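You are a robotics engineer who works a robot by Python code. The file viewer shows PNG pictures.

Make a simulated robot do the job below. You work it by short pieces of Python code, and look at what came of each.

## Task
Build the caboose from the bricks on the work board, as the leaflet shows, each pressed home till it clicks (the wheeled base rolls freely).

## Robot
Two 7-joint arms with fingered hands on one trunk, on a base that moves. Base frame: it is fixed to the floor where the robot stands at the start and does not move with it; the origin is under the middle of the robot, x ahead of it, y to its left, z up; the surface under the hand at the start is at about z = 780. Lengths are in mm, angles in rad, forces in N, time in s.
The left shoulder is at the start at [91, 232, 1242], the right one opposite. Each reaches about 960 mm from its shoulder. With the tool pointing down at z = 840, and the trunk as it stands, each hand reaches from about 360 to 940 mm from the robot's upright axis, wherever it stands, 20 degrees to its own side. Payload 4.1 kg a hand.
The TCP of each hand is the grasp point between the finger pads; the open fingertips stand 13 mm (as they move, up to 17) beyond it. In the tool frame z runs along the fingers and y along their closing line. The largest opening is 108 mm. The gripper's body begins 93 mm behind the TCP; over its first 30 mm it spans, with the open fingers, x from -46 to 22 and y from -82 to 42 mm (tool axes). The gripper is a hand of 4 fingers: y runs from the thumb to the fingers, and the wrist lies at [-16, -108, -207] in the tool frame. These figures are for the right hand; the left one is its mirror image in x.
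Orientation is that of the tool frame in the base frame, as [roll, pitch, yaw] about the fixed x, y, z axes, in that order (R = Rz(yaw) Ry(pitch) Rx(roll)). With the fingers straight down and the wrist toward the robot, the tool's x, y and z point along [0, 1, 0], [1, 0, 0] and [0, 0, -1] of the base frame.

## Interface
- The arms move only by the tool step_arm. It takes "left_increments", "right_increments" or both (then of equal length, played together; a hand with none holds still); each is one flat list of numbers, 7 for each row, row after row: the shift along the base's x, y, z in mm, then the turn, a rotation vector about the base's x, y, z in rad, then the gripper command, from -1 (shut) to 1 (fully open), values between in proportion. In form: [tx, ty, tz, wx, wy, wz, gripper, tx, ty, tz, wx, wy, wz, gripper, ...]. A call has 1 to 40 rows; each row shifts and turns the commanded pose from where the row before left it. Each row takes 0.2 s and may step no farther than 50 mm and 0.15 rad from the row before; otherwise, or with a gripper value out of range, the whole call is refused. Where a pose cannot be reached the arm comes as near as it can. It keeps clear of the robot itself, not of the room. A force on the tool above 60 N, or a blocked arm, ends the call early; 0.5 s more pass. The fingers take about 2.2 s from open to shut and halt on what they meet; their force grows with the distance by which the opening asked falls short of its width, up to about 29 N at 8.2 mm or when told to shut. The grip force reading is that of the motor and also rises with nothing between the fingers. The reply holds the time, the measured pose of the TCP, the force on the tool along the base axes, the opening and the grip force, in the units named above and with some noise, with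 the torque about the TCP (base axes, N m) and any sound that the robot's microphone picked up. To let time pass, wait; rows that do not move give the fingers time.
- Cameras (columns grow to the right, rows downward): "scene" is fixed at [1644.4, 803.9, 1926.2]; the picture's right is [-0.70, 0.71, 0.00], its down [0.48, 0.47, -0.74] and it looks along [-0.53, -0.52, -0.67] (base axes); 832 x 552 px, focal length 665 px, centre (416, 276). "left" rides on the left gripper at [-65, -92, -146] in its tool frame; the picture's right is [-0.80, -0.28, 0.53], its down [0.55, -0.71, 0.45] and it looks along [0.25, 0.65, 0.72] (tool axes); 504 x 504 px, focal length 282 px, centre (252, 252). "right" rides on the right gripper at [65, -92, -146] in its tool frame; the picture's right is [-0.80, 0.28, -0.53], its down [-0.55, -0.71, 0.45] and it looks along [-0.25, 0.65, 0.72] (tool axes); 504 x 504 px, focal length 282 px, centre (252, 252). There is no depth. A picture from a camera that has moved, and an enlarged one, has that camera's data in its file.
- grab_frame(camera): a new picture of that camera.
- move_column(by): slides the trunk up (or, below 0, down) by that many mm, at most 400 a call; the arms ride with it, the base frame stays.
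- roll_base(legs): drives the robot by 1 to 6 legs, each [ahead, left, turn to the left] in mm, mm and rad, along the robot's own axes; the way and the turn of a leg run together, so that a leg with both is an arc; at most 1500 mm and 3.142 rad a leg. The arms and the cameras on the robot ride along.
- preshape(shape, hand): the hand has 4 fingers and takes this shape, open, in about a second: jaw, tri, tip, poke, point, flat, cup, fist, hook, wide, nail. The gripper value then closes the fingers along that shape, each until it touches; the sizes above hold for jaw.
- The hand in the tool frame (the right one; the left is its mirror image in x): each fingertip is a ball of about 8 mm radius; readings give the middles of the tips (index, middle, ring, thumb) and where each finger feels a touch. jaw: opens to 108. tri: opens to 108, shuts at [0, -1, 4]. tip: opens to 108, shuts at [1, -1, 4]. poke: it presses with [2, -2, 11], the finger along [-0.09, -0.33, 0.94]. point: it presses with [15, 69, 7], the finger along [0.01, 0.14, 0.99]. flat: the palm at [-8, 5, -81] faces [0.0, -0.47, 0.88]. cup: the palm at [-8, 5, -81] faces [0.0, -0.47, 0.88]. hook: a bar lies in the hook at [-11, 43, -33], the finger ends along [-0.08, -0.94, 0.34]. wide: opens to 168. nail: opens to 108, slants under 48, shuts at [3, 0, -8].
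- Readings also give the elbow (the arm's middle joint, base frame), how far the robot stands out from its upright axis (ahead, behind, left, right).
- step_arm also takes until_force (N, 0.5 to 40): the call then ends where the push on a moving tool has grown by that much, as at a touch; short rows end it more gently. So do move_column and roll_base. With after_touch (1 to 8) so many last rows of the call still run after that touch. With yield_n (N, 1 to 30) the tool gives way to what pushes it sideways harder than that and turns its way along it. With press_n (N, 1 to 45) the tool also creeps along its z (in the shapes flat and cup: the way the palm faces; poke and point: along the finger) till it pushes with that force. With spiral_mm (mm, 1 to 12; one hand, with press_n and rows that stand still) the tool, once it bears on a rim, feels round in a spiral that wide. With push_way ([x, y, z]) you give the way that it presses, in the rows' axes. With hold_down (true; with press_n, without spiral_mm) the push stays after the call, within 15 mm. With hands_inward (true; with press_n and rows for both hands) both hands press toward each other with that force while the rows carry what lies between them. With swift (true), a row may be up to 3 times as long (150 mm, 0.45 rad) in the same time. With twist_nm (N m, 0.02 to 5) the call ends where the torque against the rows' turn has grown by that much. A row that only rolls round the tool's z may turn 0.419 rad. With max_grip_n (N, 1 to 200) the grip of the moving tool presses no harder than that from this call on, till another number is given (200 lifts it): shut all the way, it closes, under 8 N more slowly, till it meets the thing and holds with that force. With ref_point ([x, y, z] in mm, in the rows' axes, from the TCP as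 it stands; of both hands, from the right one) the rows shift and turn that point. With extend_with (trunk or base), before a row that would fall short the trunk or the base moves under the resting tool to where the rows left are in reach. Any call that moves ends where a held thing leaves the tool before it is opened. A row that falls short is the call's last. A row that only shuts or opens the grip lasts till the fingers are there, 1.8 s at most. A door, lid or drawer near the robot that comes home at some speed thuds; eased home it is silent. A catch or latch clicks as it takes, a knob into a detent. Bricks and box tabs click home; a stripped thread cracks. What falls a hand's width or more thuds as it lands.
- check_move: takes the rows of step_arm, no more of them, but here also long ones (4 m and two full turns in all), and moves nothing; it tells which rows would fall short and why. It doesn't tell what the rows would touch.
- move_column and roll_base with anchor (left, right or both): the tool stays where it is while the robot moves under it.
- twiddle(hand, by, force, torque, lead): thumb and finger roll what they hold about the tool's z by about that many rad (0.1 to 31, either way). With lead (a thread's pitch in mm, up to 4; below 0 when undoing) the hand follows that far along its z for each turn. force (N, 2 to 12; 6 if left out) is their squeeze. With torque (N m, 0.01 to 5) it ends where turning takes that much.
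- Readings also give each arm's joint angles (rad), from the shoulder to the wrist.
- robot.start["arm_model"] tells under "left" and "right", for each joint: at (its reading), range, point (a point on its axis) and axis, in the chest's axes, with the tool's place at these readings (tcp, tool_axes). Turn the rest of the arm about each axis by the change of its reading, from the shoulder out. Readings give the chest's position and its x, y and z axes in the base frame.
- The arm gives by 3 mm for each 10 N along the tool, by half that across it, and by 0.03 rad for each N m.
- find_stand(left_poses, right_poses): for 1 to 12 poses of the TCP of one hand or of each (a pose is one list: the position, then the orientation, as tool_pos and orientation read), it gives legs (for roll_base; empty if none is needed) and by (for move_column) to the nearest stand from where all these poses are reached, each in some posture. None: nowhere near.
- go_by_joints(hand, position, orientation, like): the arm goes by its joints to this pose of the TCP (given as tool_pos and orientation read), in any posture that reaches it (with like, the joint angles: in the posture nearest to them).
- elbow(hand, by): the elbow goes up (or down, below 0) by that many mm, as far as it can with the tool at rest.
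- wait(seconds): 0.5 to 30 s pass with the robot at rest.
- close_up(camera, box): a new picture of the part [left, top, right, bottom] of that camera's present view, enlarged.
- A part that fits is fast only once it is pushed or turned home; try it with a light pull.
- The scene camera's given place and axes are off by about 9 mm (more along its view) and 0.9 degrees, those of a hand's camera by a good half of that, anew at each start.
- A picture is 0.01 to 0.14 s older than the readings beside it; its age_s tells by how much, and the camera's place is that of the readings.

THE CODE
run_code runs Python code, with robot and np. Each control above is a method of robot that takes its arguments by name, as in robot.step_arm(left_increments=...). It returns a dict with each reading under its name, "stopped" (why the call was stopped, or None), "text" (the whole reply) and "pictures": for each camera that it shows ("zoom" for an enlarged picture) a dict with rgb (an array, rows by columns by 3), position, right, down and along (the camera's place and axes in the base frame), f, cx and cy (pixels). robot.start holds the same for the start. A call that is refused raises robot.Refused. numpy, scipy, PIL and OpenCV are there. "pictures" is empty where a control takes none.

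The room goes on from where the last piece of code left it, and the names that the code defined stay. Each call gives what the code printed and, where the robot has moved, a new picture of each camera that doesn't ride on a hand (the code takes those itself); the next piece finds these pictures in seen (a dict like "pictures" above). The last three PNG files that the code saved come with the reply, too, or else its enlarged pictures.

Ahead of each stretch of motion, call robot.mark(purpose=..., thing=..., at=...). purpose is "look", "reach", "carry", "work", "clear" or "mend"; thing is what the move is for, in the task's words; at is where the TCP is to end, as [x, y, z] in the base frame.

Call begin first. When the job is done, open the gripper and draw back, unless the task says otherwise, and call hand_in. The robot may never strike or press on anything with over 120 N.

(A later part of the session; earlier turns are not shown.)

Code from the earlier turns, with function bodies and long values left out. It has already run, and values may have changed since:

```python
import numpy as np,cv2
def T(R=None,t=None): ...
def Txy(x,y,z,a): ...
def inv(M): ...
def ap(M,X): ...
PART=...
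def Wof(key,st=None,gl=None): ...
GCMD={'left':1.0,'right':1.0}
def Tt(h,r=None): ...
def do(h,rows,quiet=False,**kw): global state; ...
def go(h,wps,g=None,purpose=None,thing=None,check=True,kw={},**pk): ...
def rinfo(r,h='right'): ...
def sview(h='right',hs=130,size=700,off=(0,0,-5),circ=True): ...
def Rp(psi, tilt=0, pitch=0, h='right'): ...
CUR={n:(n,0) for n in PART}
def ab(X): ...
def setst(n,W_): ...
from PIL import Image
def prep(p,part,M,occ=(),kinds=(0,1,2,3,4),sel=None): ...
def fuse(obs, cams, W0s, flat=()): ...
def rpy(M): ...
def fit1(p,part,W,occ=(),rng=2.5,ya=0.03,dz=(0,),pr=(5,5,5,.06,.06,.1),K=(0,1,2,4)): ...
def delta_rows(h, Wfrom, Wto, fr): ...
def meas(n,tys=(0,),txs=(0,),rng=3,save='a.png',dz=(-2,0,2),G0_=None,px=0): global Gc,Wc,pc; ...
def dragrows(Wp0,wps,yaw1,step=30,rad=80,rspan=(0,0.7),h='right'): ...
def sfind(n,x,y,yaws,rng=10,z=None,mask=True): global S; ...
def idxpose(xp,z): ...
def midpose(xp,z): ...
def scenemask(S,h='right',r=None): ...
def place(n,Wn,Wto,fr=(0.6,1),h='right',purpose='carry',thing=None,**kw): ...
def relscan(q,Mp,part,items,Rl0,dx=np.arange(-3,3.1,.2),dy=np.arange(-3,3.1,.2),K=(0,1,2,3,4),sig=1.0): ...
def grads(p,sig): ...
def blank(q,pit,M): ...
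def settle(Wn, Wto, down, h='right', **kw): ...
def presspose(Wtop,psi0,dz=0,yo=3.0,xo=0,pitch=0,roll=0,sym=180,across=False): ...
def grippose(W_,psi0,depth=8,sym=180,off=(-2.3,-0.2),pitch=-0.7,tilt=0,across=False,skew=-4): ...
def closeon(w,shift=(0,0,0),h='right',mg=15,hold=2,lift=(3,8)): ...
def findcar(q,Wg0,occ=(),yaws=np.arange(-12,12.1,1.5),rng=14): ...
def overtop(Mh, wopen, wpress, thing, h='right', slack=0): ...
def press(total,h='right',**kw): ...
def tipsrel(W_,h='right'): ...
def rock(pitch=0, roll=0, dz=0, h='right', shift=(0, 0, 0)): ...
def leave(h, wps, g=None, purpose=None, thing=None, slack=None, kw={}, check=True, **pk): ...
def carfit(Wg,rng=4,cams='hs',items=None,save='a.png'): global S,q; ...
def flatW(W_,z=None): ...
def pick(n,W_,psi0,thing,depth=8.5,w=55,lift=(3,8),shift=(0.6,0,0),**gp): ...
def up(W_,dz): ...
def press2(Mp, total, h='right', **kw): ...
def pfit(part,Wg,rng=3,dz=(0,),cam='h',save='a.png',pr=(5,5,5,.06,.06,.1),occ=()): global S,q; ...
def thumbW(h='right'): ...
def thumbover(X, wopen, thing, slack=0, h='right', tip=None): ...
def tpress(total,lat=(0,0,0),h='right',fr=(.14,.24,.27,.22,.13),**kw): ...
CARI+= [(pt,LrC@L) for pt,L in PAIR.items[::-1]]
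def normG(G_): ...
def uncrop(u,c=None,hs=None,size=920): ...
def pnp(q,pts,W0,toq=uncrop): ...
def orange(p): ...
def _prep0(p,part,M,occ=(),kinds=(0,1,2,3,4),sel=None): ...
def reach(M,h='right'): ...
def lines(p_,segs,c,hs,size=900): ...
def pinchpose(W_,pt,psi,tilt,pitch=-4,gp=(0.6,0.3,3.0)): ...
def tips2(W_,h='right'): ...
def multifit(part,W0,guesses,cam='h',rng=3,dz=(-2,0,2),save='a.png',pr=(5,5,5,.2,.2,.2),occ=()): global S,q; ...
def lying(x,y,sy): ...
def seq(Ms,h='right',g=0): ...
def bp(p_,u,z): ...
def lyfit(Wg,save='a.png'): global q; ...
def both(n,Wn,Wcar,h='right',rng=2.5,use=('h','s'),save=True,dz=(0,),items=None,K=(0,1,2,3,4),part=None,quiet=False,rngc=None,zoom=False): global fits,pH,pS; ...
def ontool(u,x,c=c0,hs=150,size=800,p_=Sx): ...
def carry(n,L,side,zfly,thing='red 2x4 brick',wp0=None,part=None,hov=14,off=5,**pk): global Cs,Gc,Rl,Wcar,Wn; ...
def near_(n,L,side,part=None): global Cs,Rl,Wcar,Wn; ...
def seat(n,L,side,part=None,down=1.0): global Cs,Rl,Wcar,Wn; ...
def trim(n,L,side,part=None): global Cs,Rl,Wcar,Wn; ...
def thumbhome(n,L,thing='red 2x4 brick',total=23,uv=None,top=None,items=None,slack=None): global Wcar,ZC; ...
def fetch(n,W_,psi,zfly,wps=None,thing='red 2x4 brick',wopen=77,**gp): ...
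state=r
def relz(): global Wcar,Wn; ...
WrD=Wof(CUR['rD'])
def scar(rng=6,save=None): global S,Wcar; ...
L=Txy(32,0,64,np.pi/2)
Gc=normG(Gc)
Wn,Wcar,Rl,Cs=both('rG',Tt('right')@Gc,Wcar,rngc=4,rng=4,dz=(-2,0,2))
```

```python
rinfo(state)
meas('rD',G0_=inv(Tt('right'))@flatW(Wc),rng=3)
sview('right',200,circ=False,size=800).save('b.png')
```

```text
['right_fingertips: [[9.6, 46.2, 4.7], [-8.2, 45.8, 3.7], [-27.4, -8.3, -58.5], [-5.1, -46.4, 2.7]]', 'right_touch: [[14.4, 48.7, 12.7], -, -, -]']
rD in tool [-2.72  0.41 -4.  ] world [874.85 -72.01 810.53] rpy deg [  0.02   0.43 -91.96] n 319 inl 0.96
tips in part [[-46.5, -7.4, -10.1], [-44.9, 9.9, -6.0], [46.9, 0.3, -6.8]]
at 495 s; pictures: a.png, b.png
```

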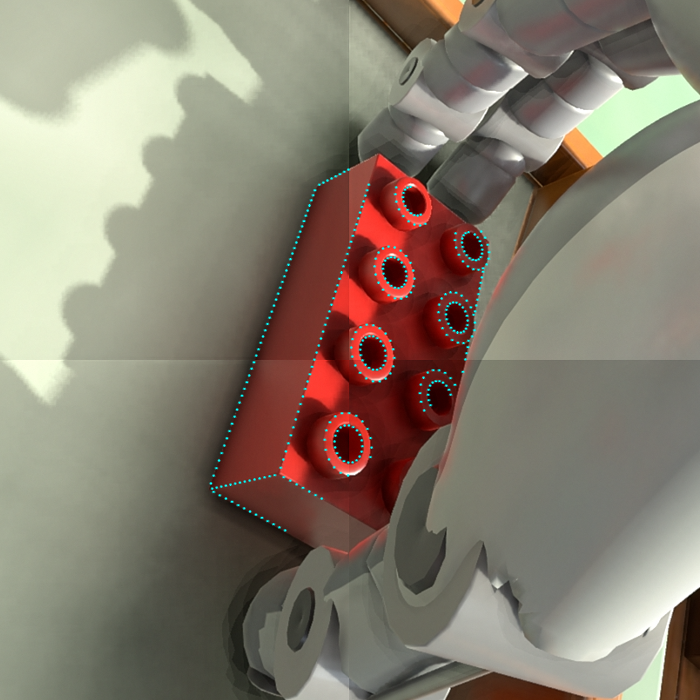

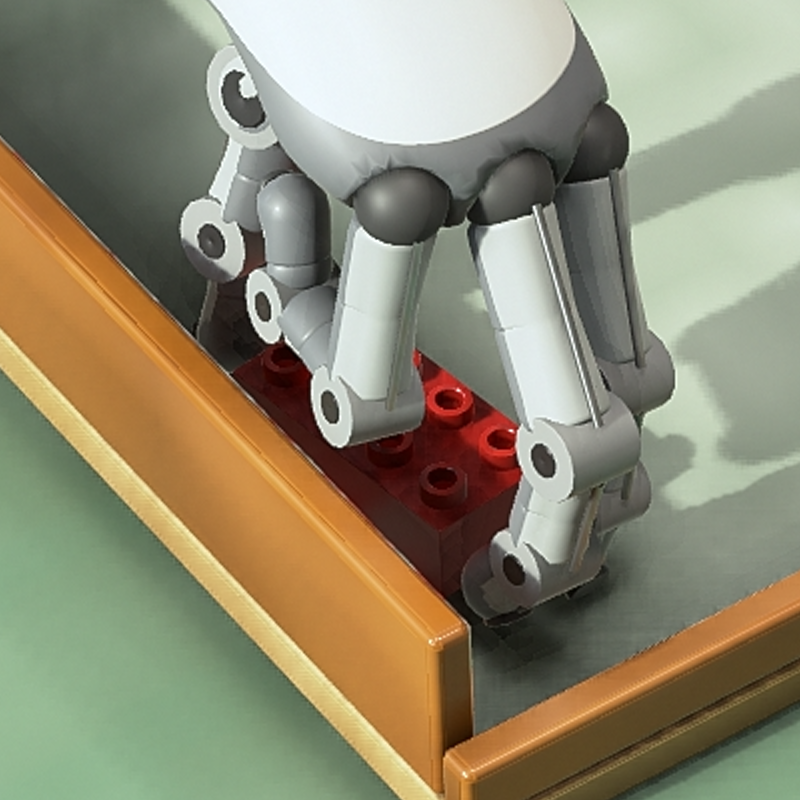

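```python
G_=Gc.copy();robot.mark(purpose='carry',thing='red 2x4 brick',at=[float(v) for v in Tt('right')[:3,3]+[0,0,11]])
r=closeon(55,shift=(0.8,0,0));meas('rD',G0_=G_,rng=3)
L=Txy(-32,0,64,np.pi/2)
Gc=normG(Gc);M1=Wcar@Txy(-6,0,14,0)@L@inv(Gc);P0=Tt('right')[:3,3]
if state['right_grip_width']>54 and abs(Gc[2,3]+3)<3.5:
    r=go('right',[[P0[0]-45,P0[1]-25,885],M1[:3,3]+Wcar[:3,0]*-35+[0,0,8],M1],None,'carry','red 2x4 brick',rad=30,rspan=(0.12,0.88));rinfo(r);print(r['right_joint angles'])
    Wn,Wcar,Rl,Cs=both('rD',Tt('right')@Gc,up(Wcar,823.7-Wcar[2,3]),rngc=5,rng=4,dz=(-2,0,2));print(tipsrel(Wn))
```

```text
t=497.1 right pos [872.9 -73.3 817.8] ori [3.12, 0.178, 3.035] F [0.3, -0.3, 1.0] Tq [-0.01, 0.02, 0.01] w 57.9 gf 9.6 | stop: None []
['right_fingertips: [[9.4, 34.4, 4.3], [-9.0, 36.8, 3.8], [-26.2, -4.8, -70.3], [-3.9, -39.9, 3.7]]', 'right_touch: [[9.0, 29.2, 4.4], [-9.3, 30.4, 4.5], -, [-4.3, -34.9, 2.7]]']
rD in tool [-2.39 -1.45 -3.79] world [874.41 -74.42 821.69] rpy deg [  0.25  -0.01 -93.01] n 246 inl 0.96
tips in part [[-36.5, -8.4, -9.3], [-37.9, 9.7, -5.6], [38.4, 0.9, -7.9]]
t=502.5 right pos [ 640.7 -302.1  898.8] ori [3.13, 0.174, 1.181] F [0.3, -0.5, -0.4] Tq [0.01, -0.02, 0.01] w 57.4 gf 9.5 | stop: None []
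   err [-2.37 -0.25 -0.14] [ 3.94  7.17 -2.84] rows 21
['right_fingertips: [[9.1, 35.3, 5.0], [-9.0, 36.8, 3.8], [-26.2, -4.8, -70.3], [-3.2, -39.1, 2.8]]', 'right_touch: [[9.1, 30.1, 6.1], [-10.0, 30.8, 3.8], -, [-4.8, -33.3, 3.0]]']
[1.573, 1.288, -2.18, 2.253, 0.675, -1.297, 2.192]
h part n 303 inl 0.94 d [-1.1  1.3  1. ] [-1.6  0.1 -0.1]
h car  n 997 inl 0.76 d [-1.  -0.5  0.3] [-0.  -0.2 -0.1]
s part n 494 inl 0.59 d [-1.8 -1.4 -1.2] [-1.1  0.5 -0.1]
s car  n 1384 inl 0.58 d [ 0.7 -0.4 -1.4] [-0.1 -0.2  0. ]
part in car [-37.38  -3.    80.41] +- [0.32 0.22 0.32] rpy [-1.38  0.74 89.73] cost 0.8 car [ 628.8 -337.8  823.7] -109.25
[[38.4, 6.9, -10.7], [38.9, -10.9, -6.8], [-36.6, -1.4, -8.5]]
at 503 s; pictures: scene, a.png
```

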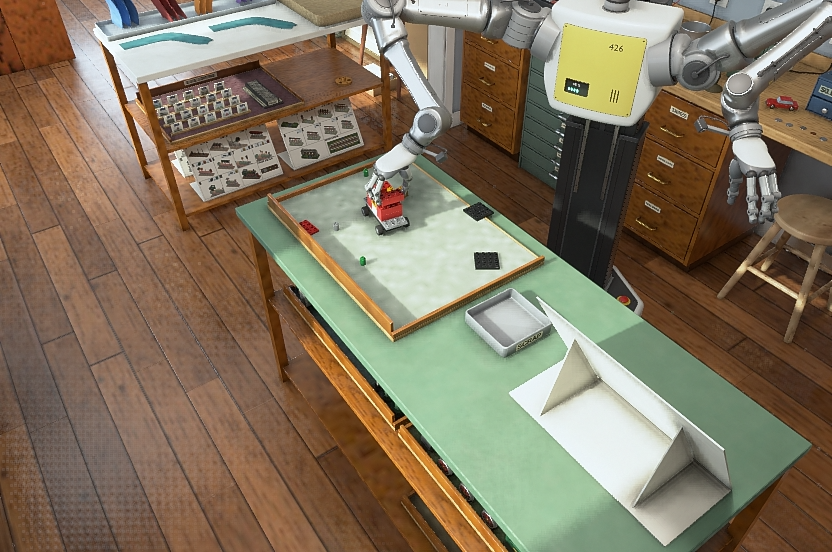

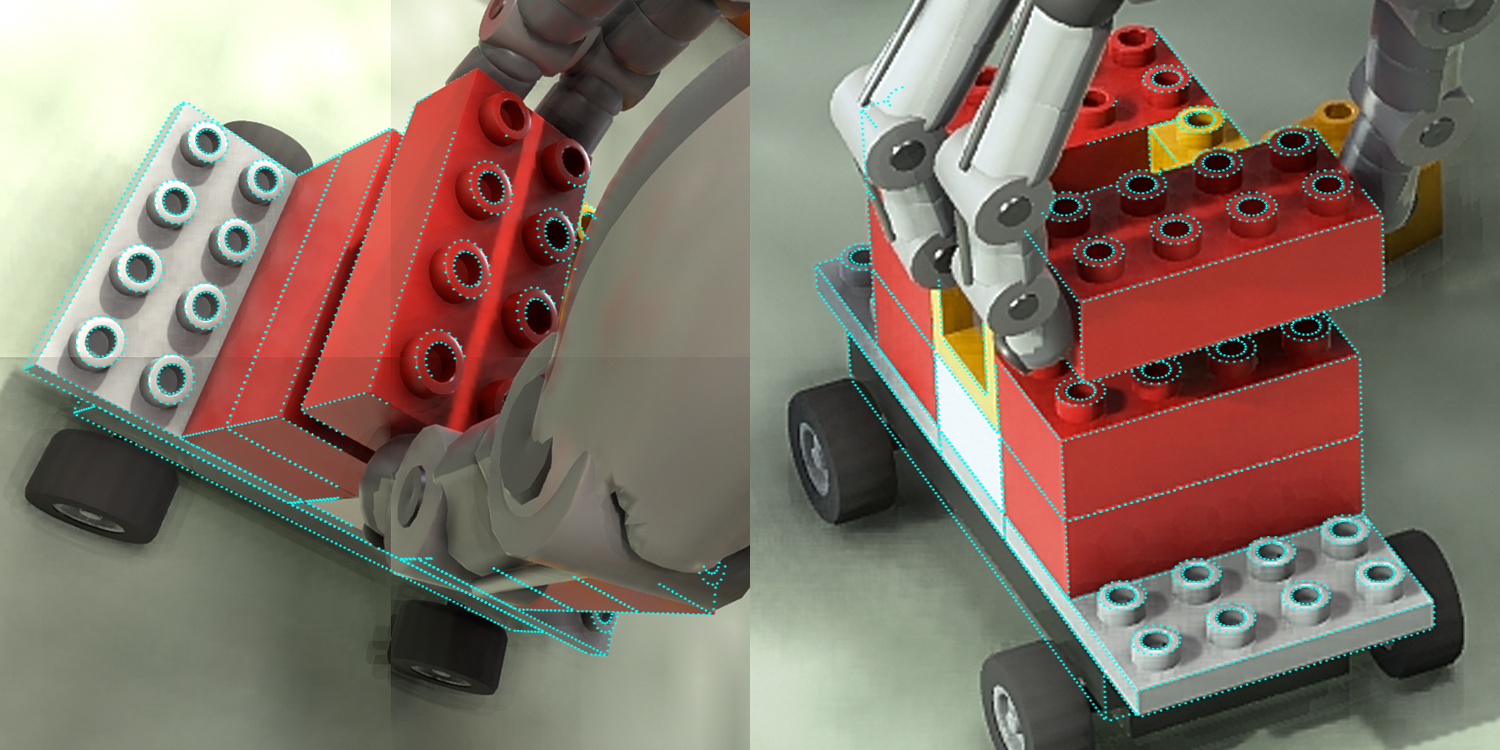

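```python
e=near_('rD',L,-1)
if e>1.8:e=trim('rD',L,-1)
if e<1.8:seat('rD',L,-1)
```

```text
t=503.6 right pos [ 642.  -307.4  888.2] ori [3.11, 0.15, 1.183] F [0.2, 0.2, -1.2] Tq [-0.01, 0.0, -0.01] w 57.6 gf 9.0 | stop: None []
['right_fingertips: [[9.8, 35.6, 3.2], [-9.0, 36.8, 3.8], [-26.2, -4.8, -70.3], [-3.2, -39.1, 2.8]]', 'right_touch: [[9.1, 29.9, 4.2], [-8.8, 30.7, 4.3], -, [-3.6, -32.5, 2.8]]']
h part n 303 inl 0.93 d [ 1.7  0.5 -1.1] [ 2.1  0.3 -0.1]
h car  n 1069 inl 0.77 d [-0.3 -0.  -0.7] [ 0.1 -0.2 -0.1]
s part n 500 inl 0.64 d [ 0.2 -3.6 -3.2] [ 3.2  0.6 -0.3]
s car  n 1221 inl 0.6 d [ 1.5 -0.3 -1.3] [-0.1 -0.1  0. ]
part in car [-32.99   1.39  69.8 ] +- [0.28 0.2  0.3 ] rpy [ 2.4  -0.1  89.98] cost 1.4 car [ 629.  -337.6  823.7] -109.29
error [1.39 0.99 5.8 ] [ 2.4  -0.1  -0.02]
t=505.1 right pos [ 640.9 -307.   885.3] ori [3.111, 0.193, 1.18] F [-1.3, 0.1, 9.0] Tq [-0.03, 0.07, 0.03] w 57.8 gf 9.4 | stop: None []
['right_fingertips: [[9.8, 35.6, 3.2], [-9.6, 35.2, 4.0], [-26.2, -4.8, -70.3], [-4.0, -39.8, 3.4]]', 'right_touch: [[8.9, 28.8, 4.0], [-9.3, 29.4, 4.4], -, [-3.4, -33.5, 2.6]]']
h part n 290 inl 0.88 d [-0.2 -0.3  0.8] [-0.7 -0.1  0.4]
h car  n 981 inl 0.76 d [-0.4  0.4 -0.2] [-0.  -0.1  0. ]
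s part n 495 inl 0.61 d [-2.7 -5.4 -2.6] [-0.1  0.1  0.1]
s car  n 1227 inl 0.58 d [ 2.5 -0.8 -2. ] [-0.  -0.2  0.1]
part in car [-32.59  -0.53  68.16] +- [0.29 0.2  0.3 ] rpy [-0.55 -0.04 90.13] cost 0.6 car [ 629.5 -337.3  823.6] -109.24
error [-0.53  0.59  4.16] [-0.55 -0.04  0.13]
at 505 s; pictures: scene, a.png
```

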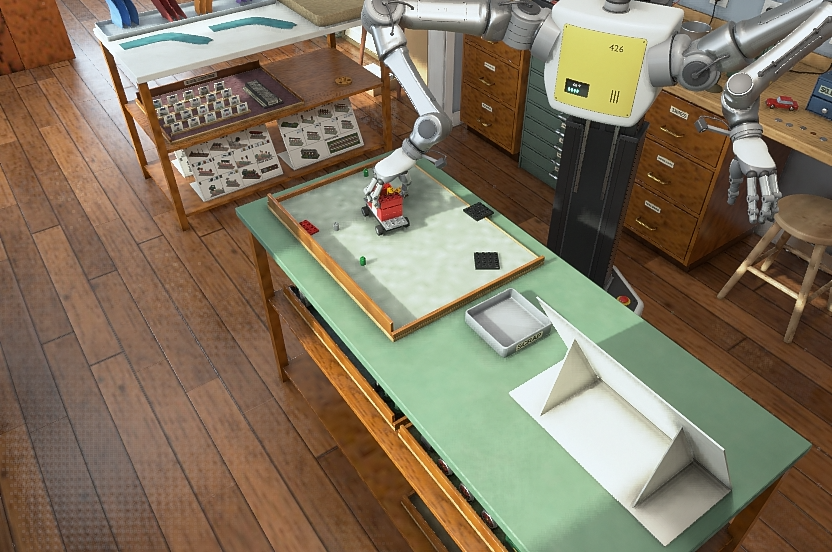

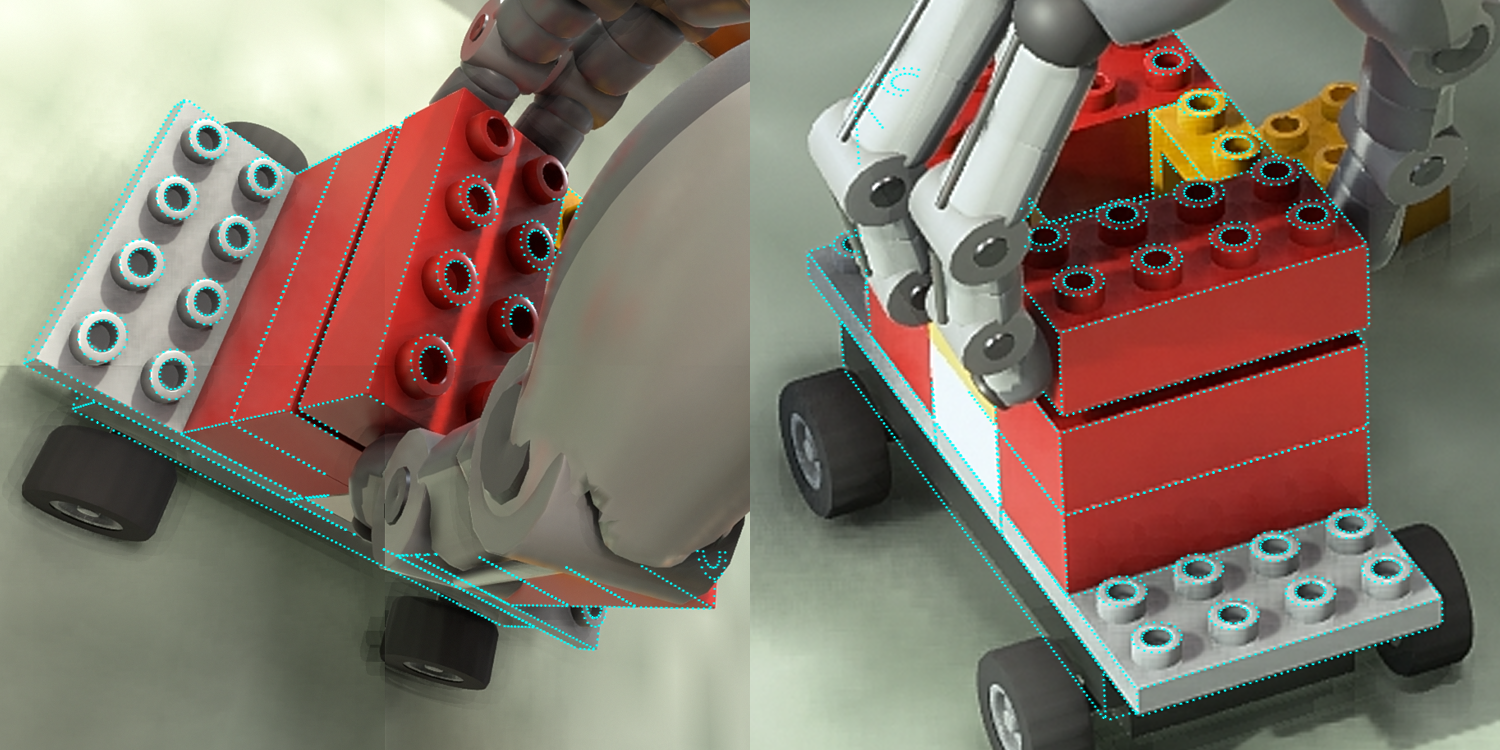

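```python
g=GCMD['right'];d=Wcar[:3,:3]@[0.7,0.5,0]
r=do('right',[[0,0,4.5,0,0,0,g],list(d)+[0,0,0,g],[0,0,-2,0,0,0,g],[0,0,-2,0,0,0,g],[0,0,-1.2,0,0,0,g]]);rinfo(r)
Wn,Wcar,Rl,Cs=both('rD',Wcar@Txy(0,0,3.5,0)@L,Wcar,rng=3,dz=(-1.5,0,1.5));e=inv(L)@Rl;print('error',np.round(e[:3,3],2),rpy(e))
```

```text
t=506.6 right pos [ 640.  -308.1  884.7] ori [3.111, 0.193, 1.18] F [0.3, -0.2, 7.7] Tq [0.01, 0.05, -0.01] w 58.0 gf 10.4 | stop: None []
['right_fingertips: [[9.0, 34.9, 3.9], [-9.6, 35.2, 4.0], [-26.2, -4.8, -70.3], [-4.0, -39.8, 3.4]]', 'right_touch: [[8.6, 29.1, 4.5], [-9.0, 29.9, 4.2], -, [-4.0, -33.6, 2.4]]']
h part n 287 inl 0.89 d [-1.4 -1.1 -1. ] [-0.  -0.2  0.1]
h car  n 990 inl 0.8 d [ 0.6 -1.5 -0.7] [ 0.1  0.  -0.1]
s part n 482 inl 0.67 d [-2.6 -6.1 -4.4] [ 0.9  0.  -0.2]
s car  n 1241 inl 0.58 d [ 3.4 -1.3 -2.3] [-0.  -0.3  0.1]
part in car [-31.55  -0.07  67.29] +- [0.28 0.2  0.29] rpy [ 0.27 -0.24 90.21] cost 1.4 car [ 628.4 -337.6  823.6] -109.32
error [-0.07 -0.45  3.29] [ 0.27 -0.24  0.21]
at 507 s; pictures: scene, a.png
```

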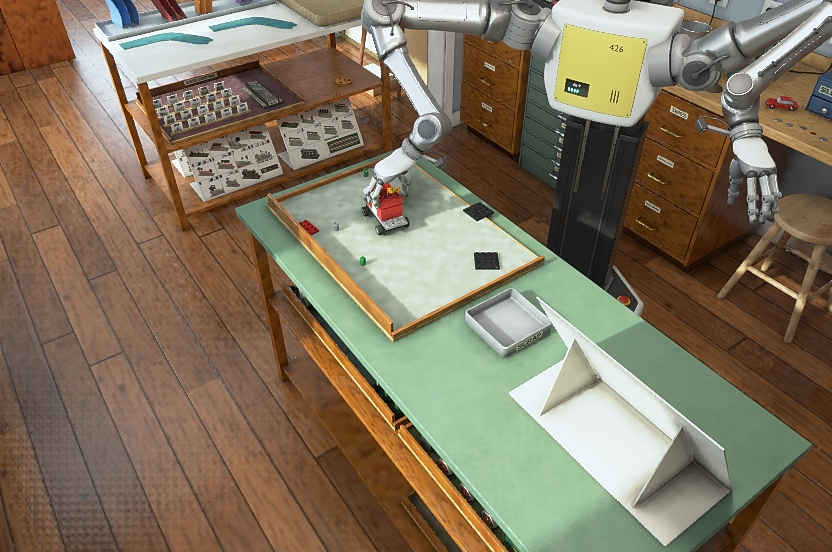

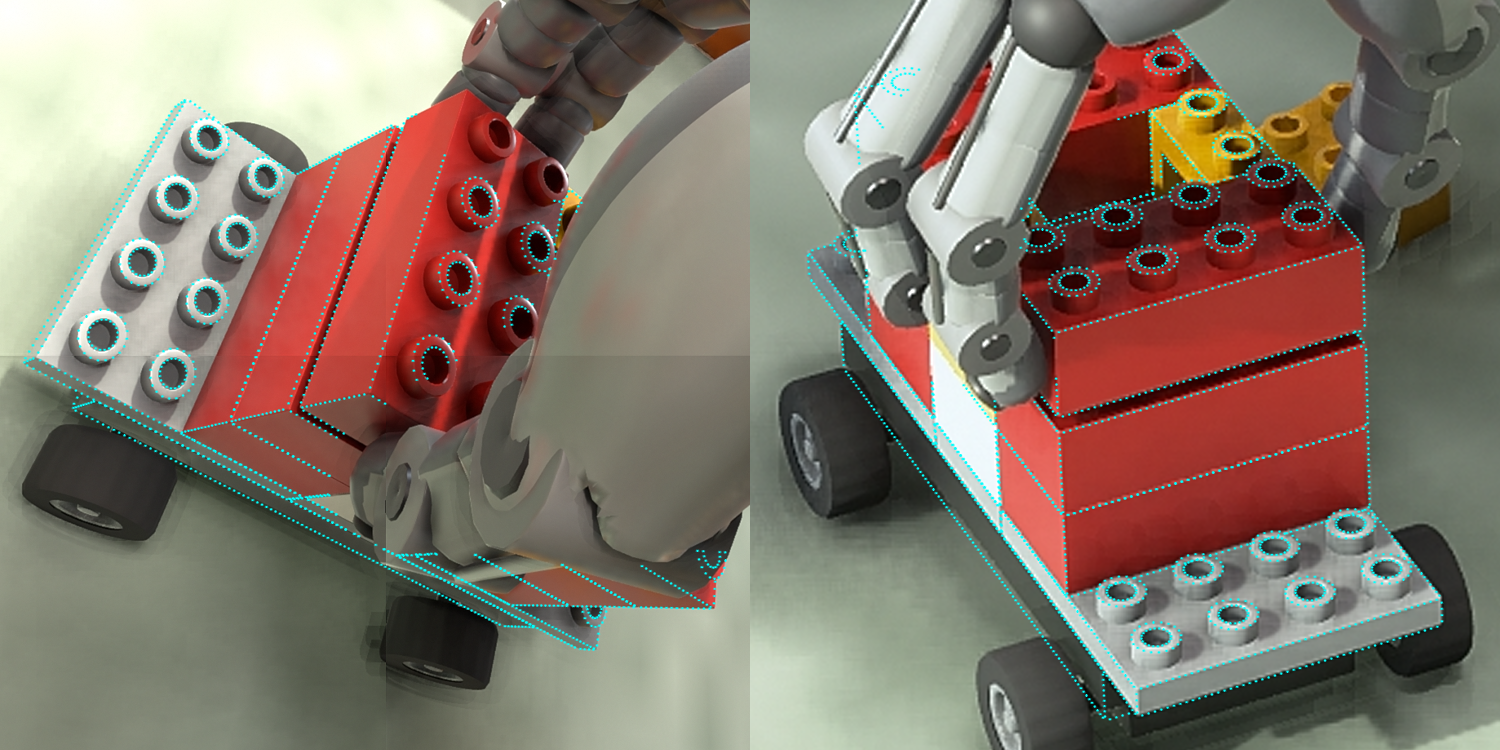

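```python
ok=thumbhome('rD',L,total=26,uv=(-29.5,2))
```

```text
t=509.5 right pos [ 684.7 -322.   909.6] ori [3.112, 0.198, 1.18] F [-0.5, -0.4, 0.1] Tq [0.0, 0.0, -0.03] w 73.7 gf 0.1 | stop: None []
['right_fingertips: [[8.6, 45.7, 3.6], [-8.5, 44.2, 4.2], [-27.4, -7.5, -60.6], [-4.5, -45.0, 3.7]]']
   thumb err [ 1.   0.5 -1.7]
h 2026 0.73 [ 628.5 -337.7  823.5] [   0.04    0.29 -109.26]
thumb in car [-30.4   2.8  82.1]
t=511.0 right pos [ 686.5 -318.7  899. ] ori [-3.133, 0.189, 1.193] F [4.6, -2.1, 35.0] Tq [0.48, 1.64, -0.02] w 73.2 gf 0.1 | stop: None ['heard: click']
['right_fingertips: [[8.6, 45.7, 3.6], [-8.5, 44.2, 4.2], [-27.4, -7.5, -60.6], [-5.0, -44.9, 2.1]]', 'right_touch: [-, -, -, [-2.8, -49.7, 10.9]]']
   thumb in car [-33.7   3.4  74.8]
CLICK
at 511 s; pictures: scene, a.png, b.png
```

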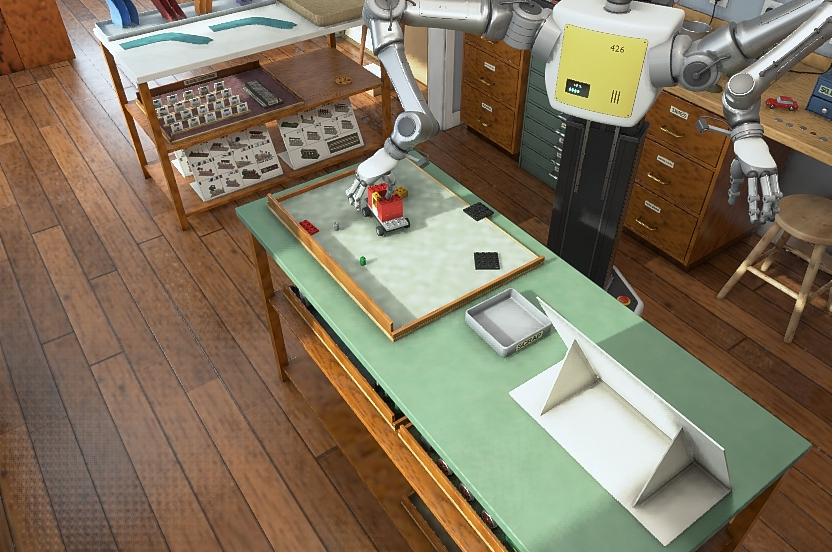

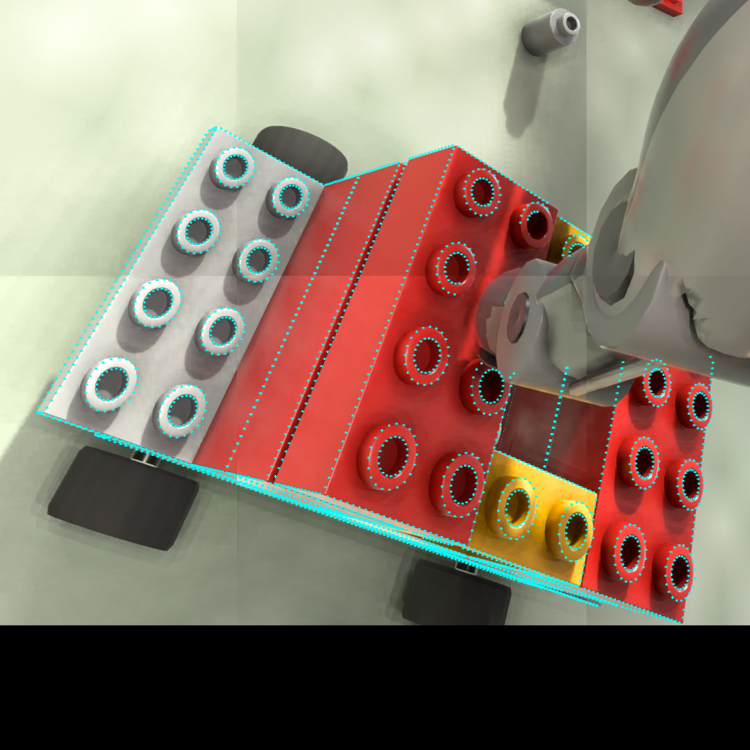

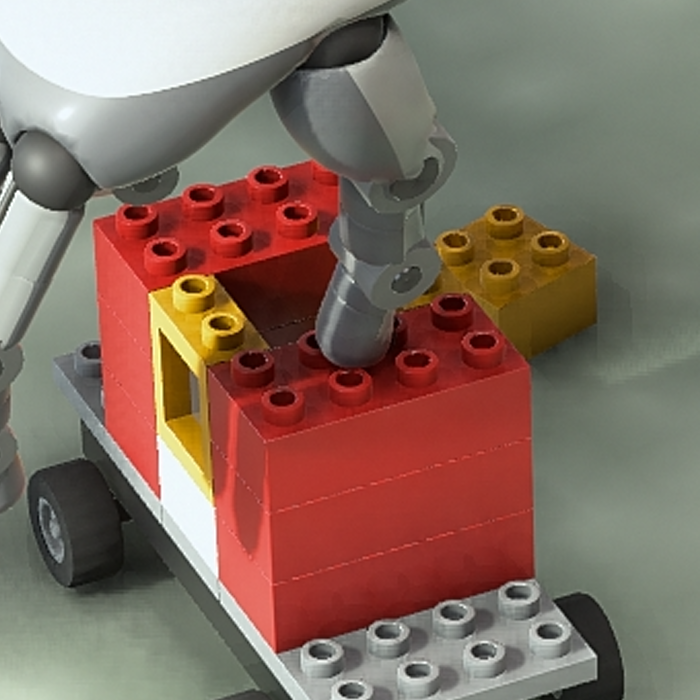

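```python
CARI.append((PART['rD'],L))
WcG=Wof(CUR['cG']);WkB=Wof(CUR['kB']);WkA=Wof(CUR['kA']);Wyel=Wof(CUR['yel'])
GR=(0.2,-1.0,3.2)
def roundpose(X,psi,tilt=0,pitch=0,depth=6.4,gp=GR):
    R_=Rp(psi,tilt,pitch);return T(R_,np.array(X,float)-[0,0,depth]-R_@np.array(gp))
Mu=up(Tt('right'),40)
M1=roundpose(WcG[:3,3],-10)
M2=roundpose(ap(WkB,[-8,8,19.2]),0)
M3=roundpose(ap(Wcar,[40,-8,70.4+19.2]),25.7)
print(ap(WkB,[-8,8,19.2]),WkB[:3,3])
print(seq([Mu,up(M1,60),M1,up(M1,60),up(M2,40),M2,up(M2,140),up(M3,20),M3]))
M4=roundpose(Wyel[:3,3],88);M5=roundpose(ap(WkA,[32,0,19.2]),81);M6=roundpose(ap(Wcar,[0,0,89.6]),-19.3)
print(seq([Mu,up(M4,100),M4,up(M4,40),up(M5,30),M5,up(M5,130),up(M6,20),M6]))
```

```text
[556.5  -15.81 817.03] [567.81 -15.83 797.83]
every row is in reach
every row is in reach
at 511 s; pictures: scene
```

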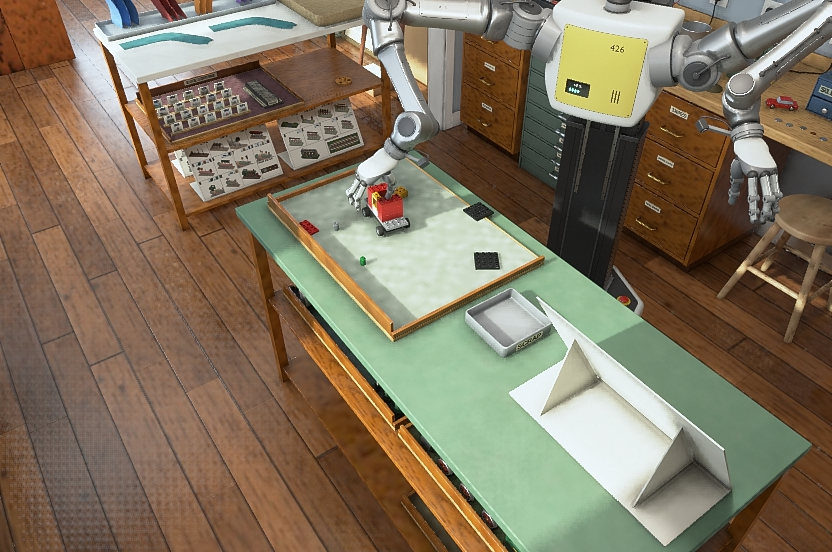

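```python
import inspect
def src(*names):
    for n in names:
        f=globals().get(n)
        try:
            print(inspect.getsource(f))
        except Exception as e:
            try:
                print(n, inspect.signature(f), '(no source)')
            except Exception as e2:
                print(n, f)
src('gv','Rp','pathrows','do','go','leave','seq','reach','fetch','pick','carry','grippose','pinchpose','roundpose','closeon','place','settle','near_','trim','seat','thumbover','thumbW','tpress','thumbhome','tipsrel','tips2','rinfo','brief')
```

```text
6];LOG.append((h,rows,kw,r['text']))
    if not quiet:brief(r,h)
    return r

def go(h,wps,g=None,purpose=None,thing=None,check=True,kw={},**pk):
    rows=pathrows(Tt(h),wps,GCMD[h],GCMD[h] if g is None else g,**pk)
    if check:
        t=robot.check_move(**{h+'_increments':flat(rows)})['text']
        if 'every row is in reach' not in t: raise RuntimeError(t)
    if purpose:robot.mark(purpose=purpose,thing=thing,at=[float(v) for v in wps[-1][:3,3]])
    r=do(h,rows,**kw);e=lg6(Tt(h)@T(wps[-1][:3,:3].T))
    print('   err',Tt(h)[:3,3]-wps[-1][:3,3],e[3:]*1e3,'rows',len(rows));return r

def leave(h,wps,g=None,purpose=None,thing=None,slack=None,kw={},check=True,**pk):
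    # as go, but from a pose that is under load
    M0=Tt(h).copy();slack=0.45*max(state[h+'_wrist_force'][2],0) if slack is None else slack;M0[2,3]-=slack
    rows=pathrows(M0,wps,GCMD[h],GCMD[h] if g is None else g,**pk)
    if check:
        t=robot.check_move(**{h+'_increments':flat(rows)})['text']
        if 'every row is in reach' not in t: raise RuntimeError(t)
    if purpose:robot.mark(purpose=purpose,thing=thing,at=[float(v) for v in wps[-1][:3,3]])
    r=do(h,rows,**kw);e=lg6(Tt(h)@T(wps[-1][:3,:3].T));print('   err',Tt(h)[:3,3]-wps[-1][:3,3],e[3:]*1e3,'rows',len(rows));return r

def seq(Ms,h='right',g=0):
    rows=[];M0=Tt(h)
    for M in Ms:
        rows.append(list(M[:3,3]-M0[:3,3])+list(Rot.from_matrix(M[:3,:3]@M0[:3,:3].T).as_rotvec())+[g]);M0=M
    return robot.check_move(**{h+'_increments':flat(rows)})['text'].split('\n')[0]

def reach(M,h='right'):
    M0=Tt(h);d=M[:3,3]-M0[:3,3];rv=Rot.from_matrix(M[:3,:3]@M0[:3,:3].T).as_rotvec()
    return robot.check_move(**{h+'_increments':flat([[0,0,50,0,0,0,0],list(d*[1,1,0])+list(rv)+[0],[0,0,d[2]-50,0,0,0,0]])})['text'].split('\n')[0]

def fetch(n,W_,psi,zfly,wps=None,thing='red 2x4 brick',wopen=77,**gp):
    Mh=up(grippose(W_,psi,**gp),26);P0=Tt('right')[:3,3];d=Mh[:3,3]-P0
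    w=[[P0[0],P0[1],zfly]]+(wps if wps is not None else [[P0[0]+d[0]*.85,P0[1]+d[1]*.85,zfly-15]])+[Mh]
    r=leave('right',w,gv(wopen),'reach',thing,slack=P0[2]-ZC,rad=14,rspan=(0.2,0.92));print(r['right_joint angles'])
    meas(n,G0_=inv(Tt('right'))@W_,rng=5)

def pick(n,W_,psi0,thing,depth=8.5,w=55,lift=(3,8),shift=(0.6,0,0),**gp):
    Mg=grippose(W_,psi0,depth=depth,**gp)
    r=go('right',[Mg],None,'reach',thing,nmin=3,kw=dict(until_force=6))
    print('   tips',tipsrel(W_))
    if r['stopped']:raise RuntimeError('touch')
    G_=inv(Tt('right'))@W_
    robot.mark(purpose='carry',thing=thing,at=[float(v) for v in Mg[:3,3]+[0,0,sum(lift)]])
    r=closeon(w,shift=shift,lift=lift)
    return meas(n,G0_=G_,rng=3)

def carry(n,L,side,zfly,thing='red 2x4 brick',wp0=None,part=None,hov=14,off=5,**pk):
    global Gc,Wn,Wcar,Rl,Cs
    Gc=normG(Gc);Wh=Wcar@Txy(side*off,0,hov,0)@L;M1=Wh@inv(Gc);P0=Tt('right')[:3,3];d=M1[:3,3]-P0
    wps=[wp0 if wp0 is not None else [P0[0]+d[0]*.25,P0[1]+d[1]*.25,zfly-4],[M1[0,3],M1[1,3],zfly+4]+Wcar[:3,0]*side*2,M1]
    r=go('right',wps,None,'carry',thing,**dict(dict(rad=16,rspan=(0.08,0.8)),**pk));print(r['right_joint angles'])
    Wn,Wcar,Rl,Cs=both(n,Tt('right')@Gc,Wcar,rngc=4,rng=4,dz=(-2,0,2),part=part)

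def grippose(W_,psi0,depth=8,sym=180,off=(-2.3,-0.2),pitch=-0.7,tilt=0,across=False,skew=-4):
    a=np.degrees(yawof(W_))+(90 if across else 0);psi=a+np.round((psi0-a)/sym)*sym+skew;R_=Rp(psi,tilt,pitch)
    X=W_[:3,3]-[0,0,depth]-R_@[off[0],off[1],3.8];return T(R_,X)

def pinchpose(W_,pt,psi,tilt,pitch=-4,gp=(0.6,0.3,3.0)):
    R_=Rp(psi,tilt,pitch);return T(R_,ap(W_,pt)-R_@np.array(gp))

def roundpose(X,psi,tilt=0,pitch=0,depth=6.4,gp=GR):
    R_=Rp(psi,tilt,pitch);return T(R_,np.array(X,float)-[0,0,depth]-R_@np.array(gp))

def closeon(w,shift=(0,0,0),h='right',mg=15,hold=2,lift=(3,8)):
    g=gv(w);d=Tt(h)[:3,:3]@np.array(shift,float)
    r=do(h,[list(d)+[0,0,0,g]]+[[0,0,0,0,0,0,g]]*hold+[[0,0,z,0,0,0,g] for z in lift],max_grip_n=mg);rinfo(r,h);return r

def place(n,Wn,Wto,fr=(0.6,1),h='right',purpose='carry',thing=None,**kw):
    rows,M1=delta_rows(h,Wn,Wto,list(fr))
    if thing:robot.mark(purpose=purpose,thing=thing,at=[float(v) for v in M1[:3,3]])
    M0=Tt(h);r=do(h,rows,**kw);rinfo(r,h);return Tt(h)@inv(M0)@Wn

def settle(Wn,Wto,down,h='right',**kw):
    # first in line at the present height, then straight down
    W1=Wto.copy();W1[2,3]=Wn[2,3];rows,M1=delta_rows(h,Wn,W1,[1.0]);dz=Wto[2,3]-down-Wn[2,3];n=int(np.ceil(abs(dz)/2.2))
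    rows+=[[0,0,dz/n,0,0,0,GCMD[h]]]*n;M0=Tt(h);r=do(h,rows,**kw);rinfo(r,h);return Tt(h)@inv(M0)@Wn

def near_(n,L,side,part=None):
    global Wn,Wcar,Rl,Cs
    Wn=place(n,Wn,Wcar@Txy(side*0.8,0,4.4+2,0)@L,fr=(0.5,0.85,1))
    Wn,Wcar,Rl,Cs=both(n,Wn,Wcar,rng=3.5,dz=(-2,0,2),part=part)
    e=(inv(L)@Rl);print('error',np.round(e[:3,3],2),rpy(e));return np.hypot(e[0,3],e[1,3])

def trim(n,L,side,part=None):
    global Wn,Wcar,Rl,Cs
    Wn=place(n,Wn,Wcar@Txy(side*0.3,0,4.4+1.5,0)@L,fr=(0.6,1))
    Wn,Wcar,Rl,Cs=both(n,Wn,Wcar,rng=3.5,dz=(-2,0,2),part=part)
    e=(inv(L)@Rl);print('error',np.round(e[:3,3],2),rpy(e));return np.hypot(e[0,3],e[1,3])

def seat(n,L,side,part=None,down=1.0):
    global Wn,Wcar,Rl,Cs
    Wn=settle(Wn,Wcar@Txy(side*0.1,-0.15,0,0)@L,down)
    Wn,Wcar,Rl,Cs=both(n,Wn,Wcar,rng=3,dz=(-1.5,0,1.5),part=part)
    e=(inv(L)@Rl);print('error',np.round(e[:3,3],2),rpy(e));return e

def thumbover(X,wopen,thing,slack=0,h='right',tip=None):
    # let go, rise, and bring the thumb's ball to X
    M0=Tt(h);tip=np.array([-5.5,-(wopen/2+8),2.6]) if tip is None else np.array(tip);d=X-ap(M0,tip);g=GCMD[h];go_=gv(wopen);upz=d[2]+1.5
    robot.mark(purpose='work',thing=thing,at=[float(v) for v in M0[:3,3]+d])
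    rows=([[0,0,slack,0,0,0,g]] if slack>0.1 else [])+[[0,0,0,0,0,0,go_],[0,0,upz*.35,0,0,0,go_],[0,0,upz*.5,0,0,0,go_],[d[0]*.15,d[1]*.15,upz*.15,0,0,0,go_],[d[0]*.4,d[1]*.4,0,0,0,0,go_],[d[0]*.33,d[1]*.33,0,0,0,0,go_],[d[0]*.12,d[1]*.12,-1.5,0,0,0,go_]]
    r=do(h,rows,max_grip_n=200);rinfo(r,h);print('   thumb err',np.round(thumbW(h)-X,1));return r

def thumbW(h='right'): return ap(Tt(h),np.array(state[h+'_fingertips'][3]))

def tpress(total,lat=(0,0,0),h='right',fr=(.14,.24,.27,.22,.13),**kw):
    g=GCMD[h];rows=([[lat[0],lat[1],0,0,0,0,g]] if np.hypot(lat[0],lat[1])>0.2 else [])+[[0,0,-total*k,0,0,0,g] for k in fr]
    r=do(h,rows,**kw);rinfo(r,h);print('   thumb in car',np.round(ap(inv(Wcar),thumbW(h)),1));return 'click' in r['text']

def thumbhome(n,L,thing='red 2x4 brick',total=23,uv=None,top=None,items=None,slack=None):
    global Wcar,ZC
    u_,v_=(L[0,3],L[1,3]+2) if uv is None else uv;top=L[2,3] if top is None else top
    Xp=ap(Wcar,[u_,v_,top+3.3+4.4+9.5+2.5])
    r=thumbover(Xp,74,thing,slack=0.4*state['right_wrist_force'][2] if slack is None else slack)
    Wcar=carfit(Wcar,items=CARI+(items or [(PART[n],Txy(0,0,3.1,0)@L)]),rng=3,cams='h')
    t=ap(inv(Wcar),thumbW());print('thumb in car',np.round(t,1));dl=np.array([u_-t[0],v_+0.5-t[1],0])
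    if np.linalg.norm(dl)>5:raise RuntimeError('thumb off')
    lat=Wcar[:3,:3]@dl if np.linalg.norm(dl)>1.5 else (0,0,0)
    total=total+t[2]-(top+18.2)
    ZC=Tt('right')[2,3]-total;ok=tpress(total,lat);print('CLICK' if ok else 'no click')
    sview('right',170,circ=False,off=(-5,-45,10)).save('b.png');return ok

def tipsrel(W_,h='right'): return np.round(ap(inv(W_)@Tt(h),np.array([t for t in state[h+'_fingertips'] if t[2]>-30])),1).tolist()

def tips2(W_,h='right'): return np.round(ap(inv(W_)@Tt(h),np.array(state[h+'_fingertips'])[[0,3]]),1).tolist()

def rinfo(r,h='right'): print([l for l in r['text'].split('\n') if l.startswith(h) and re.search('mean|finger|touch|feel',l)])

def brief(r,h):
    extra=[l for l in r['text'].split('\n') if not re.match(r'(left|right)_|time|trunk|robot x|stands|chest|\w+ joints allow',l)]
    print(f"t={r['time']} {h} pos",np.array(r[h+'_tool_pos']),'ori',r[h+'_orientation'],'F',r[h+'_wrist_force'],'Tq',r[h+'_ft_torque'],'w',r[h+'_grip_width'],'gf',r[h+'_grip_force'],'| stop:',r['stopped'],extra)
at 511 s; pictures: none, as the robot has not moved
```

```python
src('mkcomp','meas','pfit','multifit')
p=robot.grab_frame(camera='scene')['pictures']['scene']
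Image.fromarray(p['rgb']).resize((1664,1104),Image.LANCZOS).save('a.png')
import os;print([f for f in os.listdir('.') if f.endswith('png')])
```

```text
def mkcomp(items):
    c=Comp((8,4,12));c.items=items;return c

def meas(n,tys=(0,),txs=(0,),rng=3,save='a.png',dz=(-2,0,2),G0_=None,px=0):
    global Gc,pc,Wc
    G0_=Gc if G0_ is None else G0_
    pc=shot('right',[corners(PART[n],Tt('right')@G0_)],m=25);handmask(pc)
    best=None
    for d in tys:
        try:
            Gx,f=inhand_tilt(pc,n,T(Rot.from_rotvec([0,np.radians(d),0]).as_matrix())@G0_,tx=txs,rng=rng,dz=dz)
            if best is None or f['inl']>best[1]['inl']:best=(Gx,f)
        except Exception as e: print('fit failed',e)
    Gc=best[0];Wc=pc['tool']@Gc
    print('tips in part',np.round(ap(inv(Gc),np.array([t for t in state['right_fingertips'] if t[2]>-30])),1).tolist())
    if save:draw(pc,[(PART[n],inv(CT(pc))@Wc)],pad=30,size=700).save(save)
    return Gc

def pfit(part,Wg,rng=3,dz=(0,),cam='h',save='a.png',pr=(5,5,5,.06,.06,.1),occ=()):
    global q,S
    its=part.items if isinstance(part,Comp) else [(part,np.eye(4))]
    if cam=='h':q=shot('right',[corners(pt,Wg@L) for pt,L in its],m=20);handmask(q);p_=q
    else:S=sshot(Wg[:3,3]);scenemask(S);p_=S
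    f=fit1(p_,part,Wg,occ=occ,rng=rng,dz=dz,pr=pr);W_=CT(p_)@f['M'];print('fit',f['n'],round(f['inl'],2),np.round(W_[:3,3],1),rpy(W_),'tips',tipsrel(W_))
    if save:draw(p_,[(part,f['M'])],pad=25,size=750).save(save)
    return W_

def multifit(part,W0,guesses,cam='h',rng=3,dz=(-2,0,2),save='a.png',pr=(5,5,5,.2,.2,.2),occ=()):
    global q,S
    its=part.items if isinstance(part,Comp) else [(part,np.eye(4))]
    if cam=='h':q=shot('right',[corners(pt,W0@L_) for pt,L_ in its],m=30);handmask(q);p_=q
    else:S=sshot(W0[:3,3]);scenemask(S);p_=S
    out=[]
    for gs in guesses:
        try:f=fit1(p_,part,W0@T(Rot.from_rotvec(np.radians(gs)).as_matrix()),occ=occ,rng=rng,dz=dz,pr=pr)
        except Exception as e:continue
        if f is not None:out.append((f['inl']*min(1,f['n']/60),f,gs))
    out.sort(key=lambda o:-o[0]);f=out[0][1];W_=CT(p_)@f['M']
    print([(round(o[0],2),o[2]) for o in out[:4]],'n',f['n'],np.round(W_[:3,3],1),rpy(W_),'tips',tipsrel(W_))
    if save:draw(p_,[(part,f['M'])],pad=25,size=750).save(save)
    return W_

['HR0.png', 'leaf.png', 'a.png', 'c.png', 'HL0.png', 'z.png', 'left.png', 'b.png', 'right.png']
at 511 s; pictures: a.png
```

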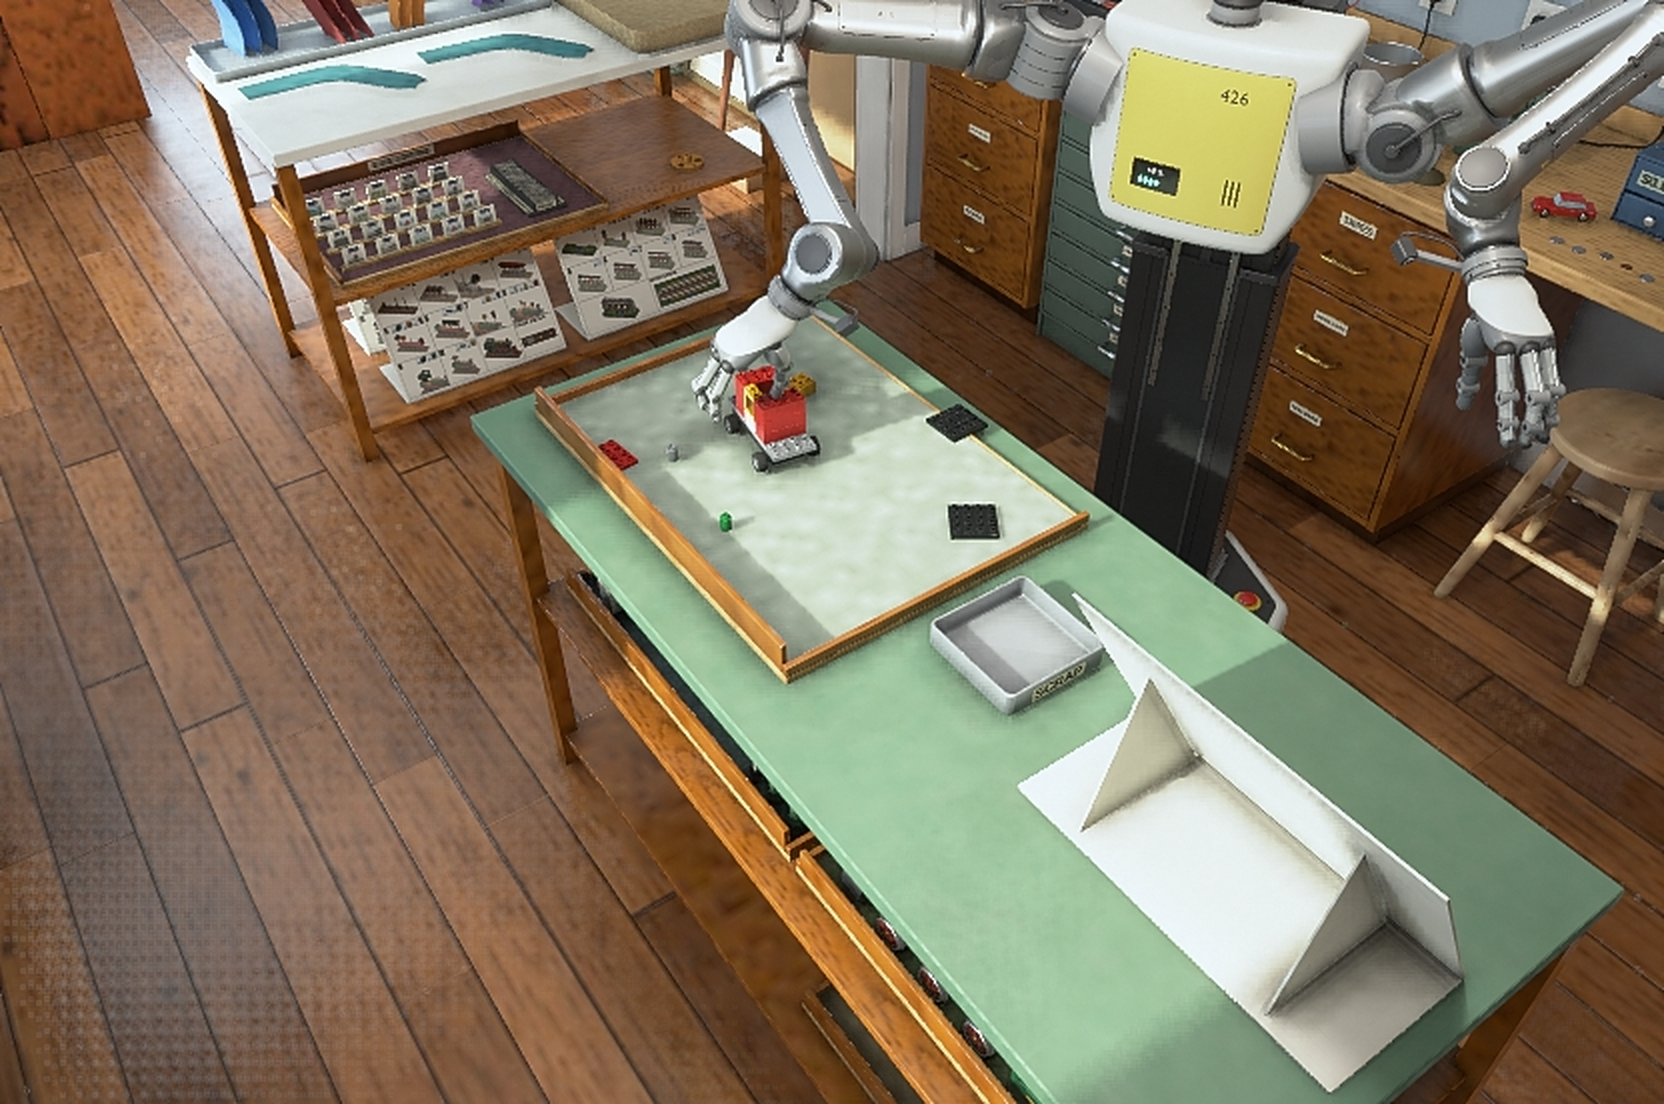

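View leaf.png

```text
The path leaf.png is not an absolute path, it should start with `/`. Maybe you meant /leaf.png?
```

```python
im=Image.open('leaf.png');print(im.size,os.getcwd());im.save('a.png')
```

```text
(1800, 1200) /workdir/runs/start0
at 511 s; pictures: a.png
```

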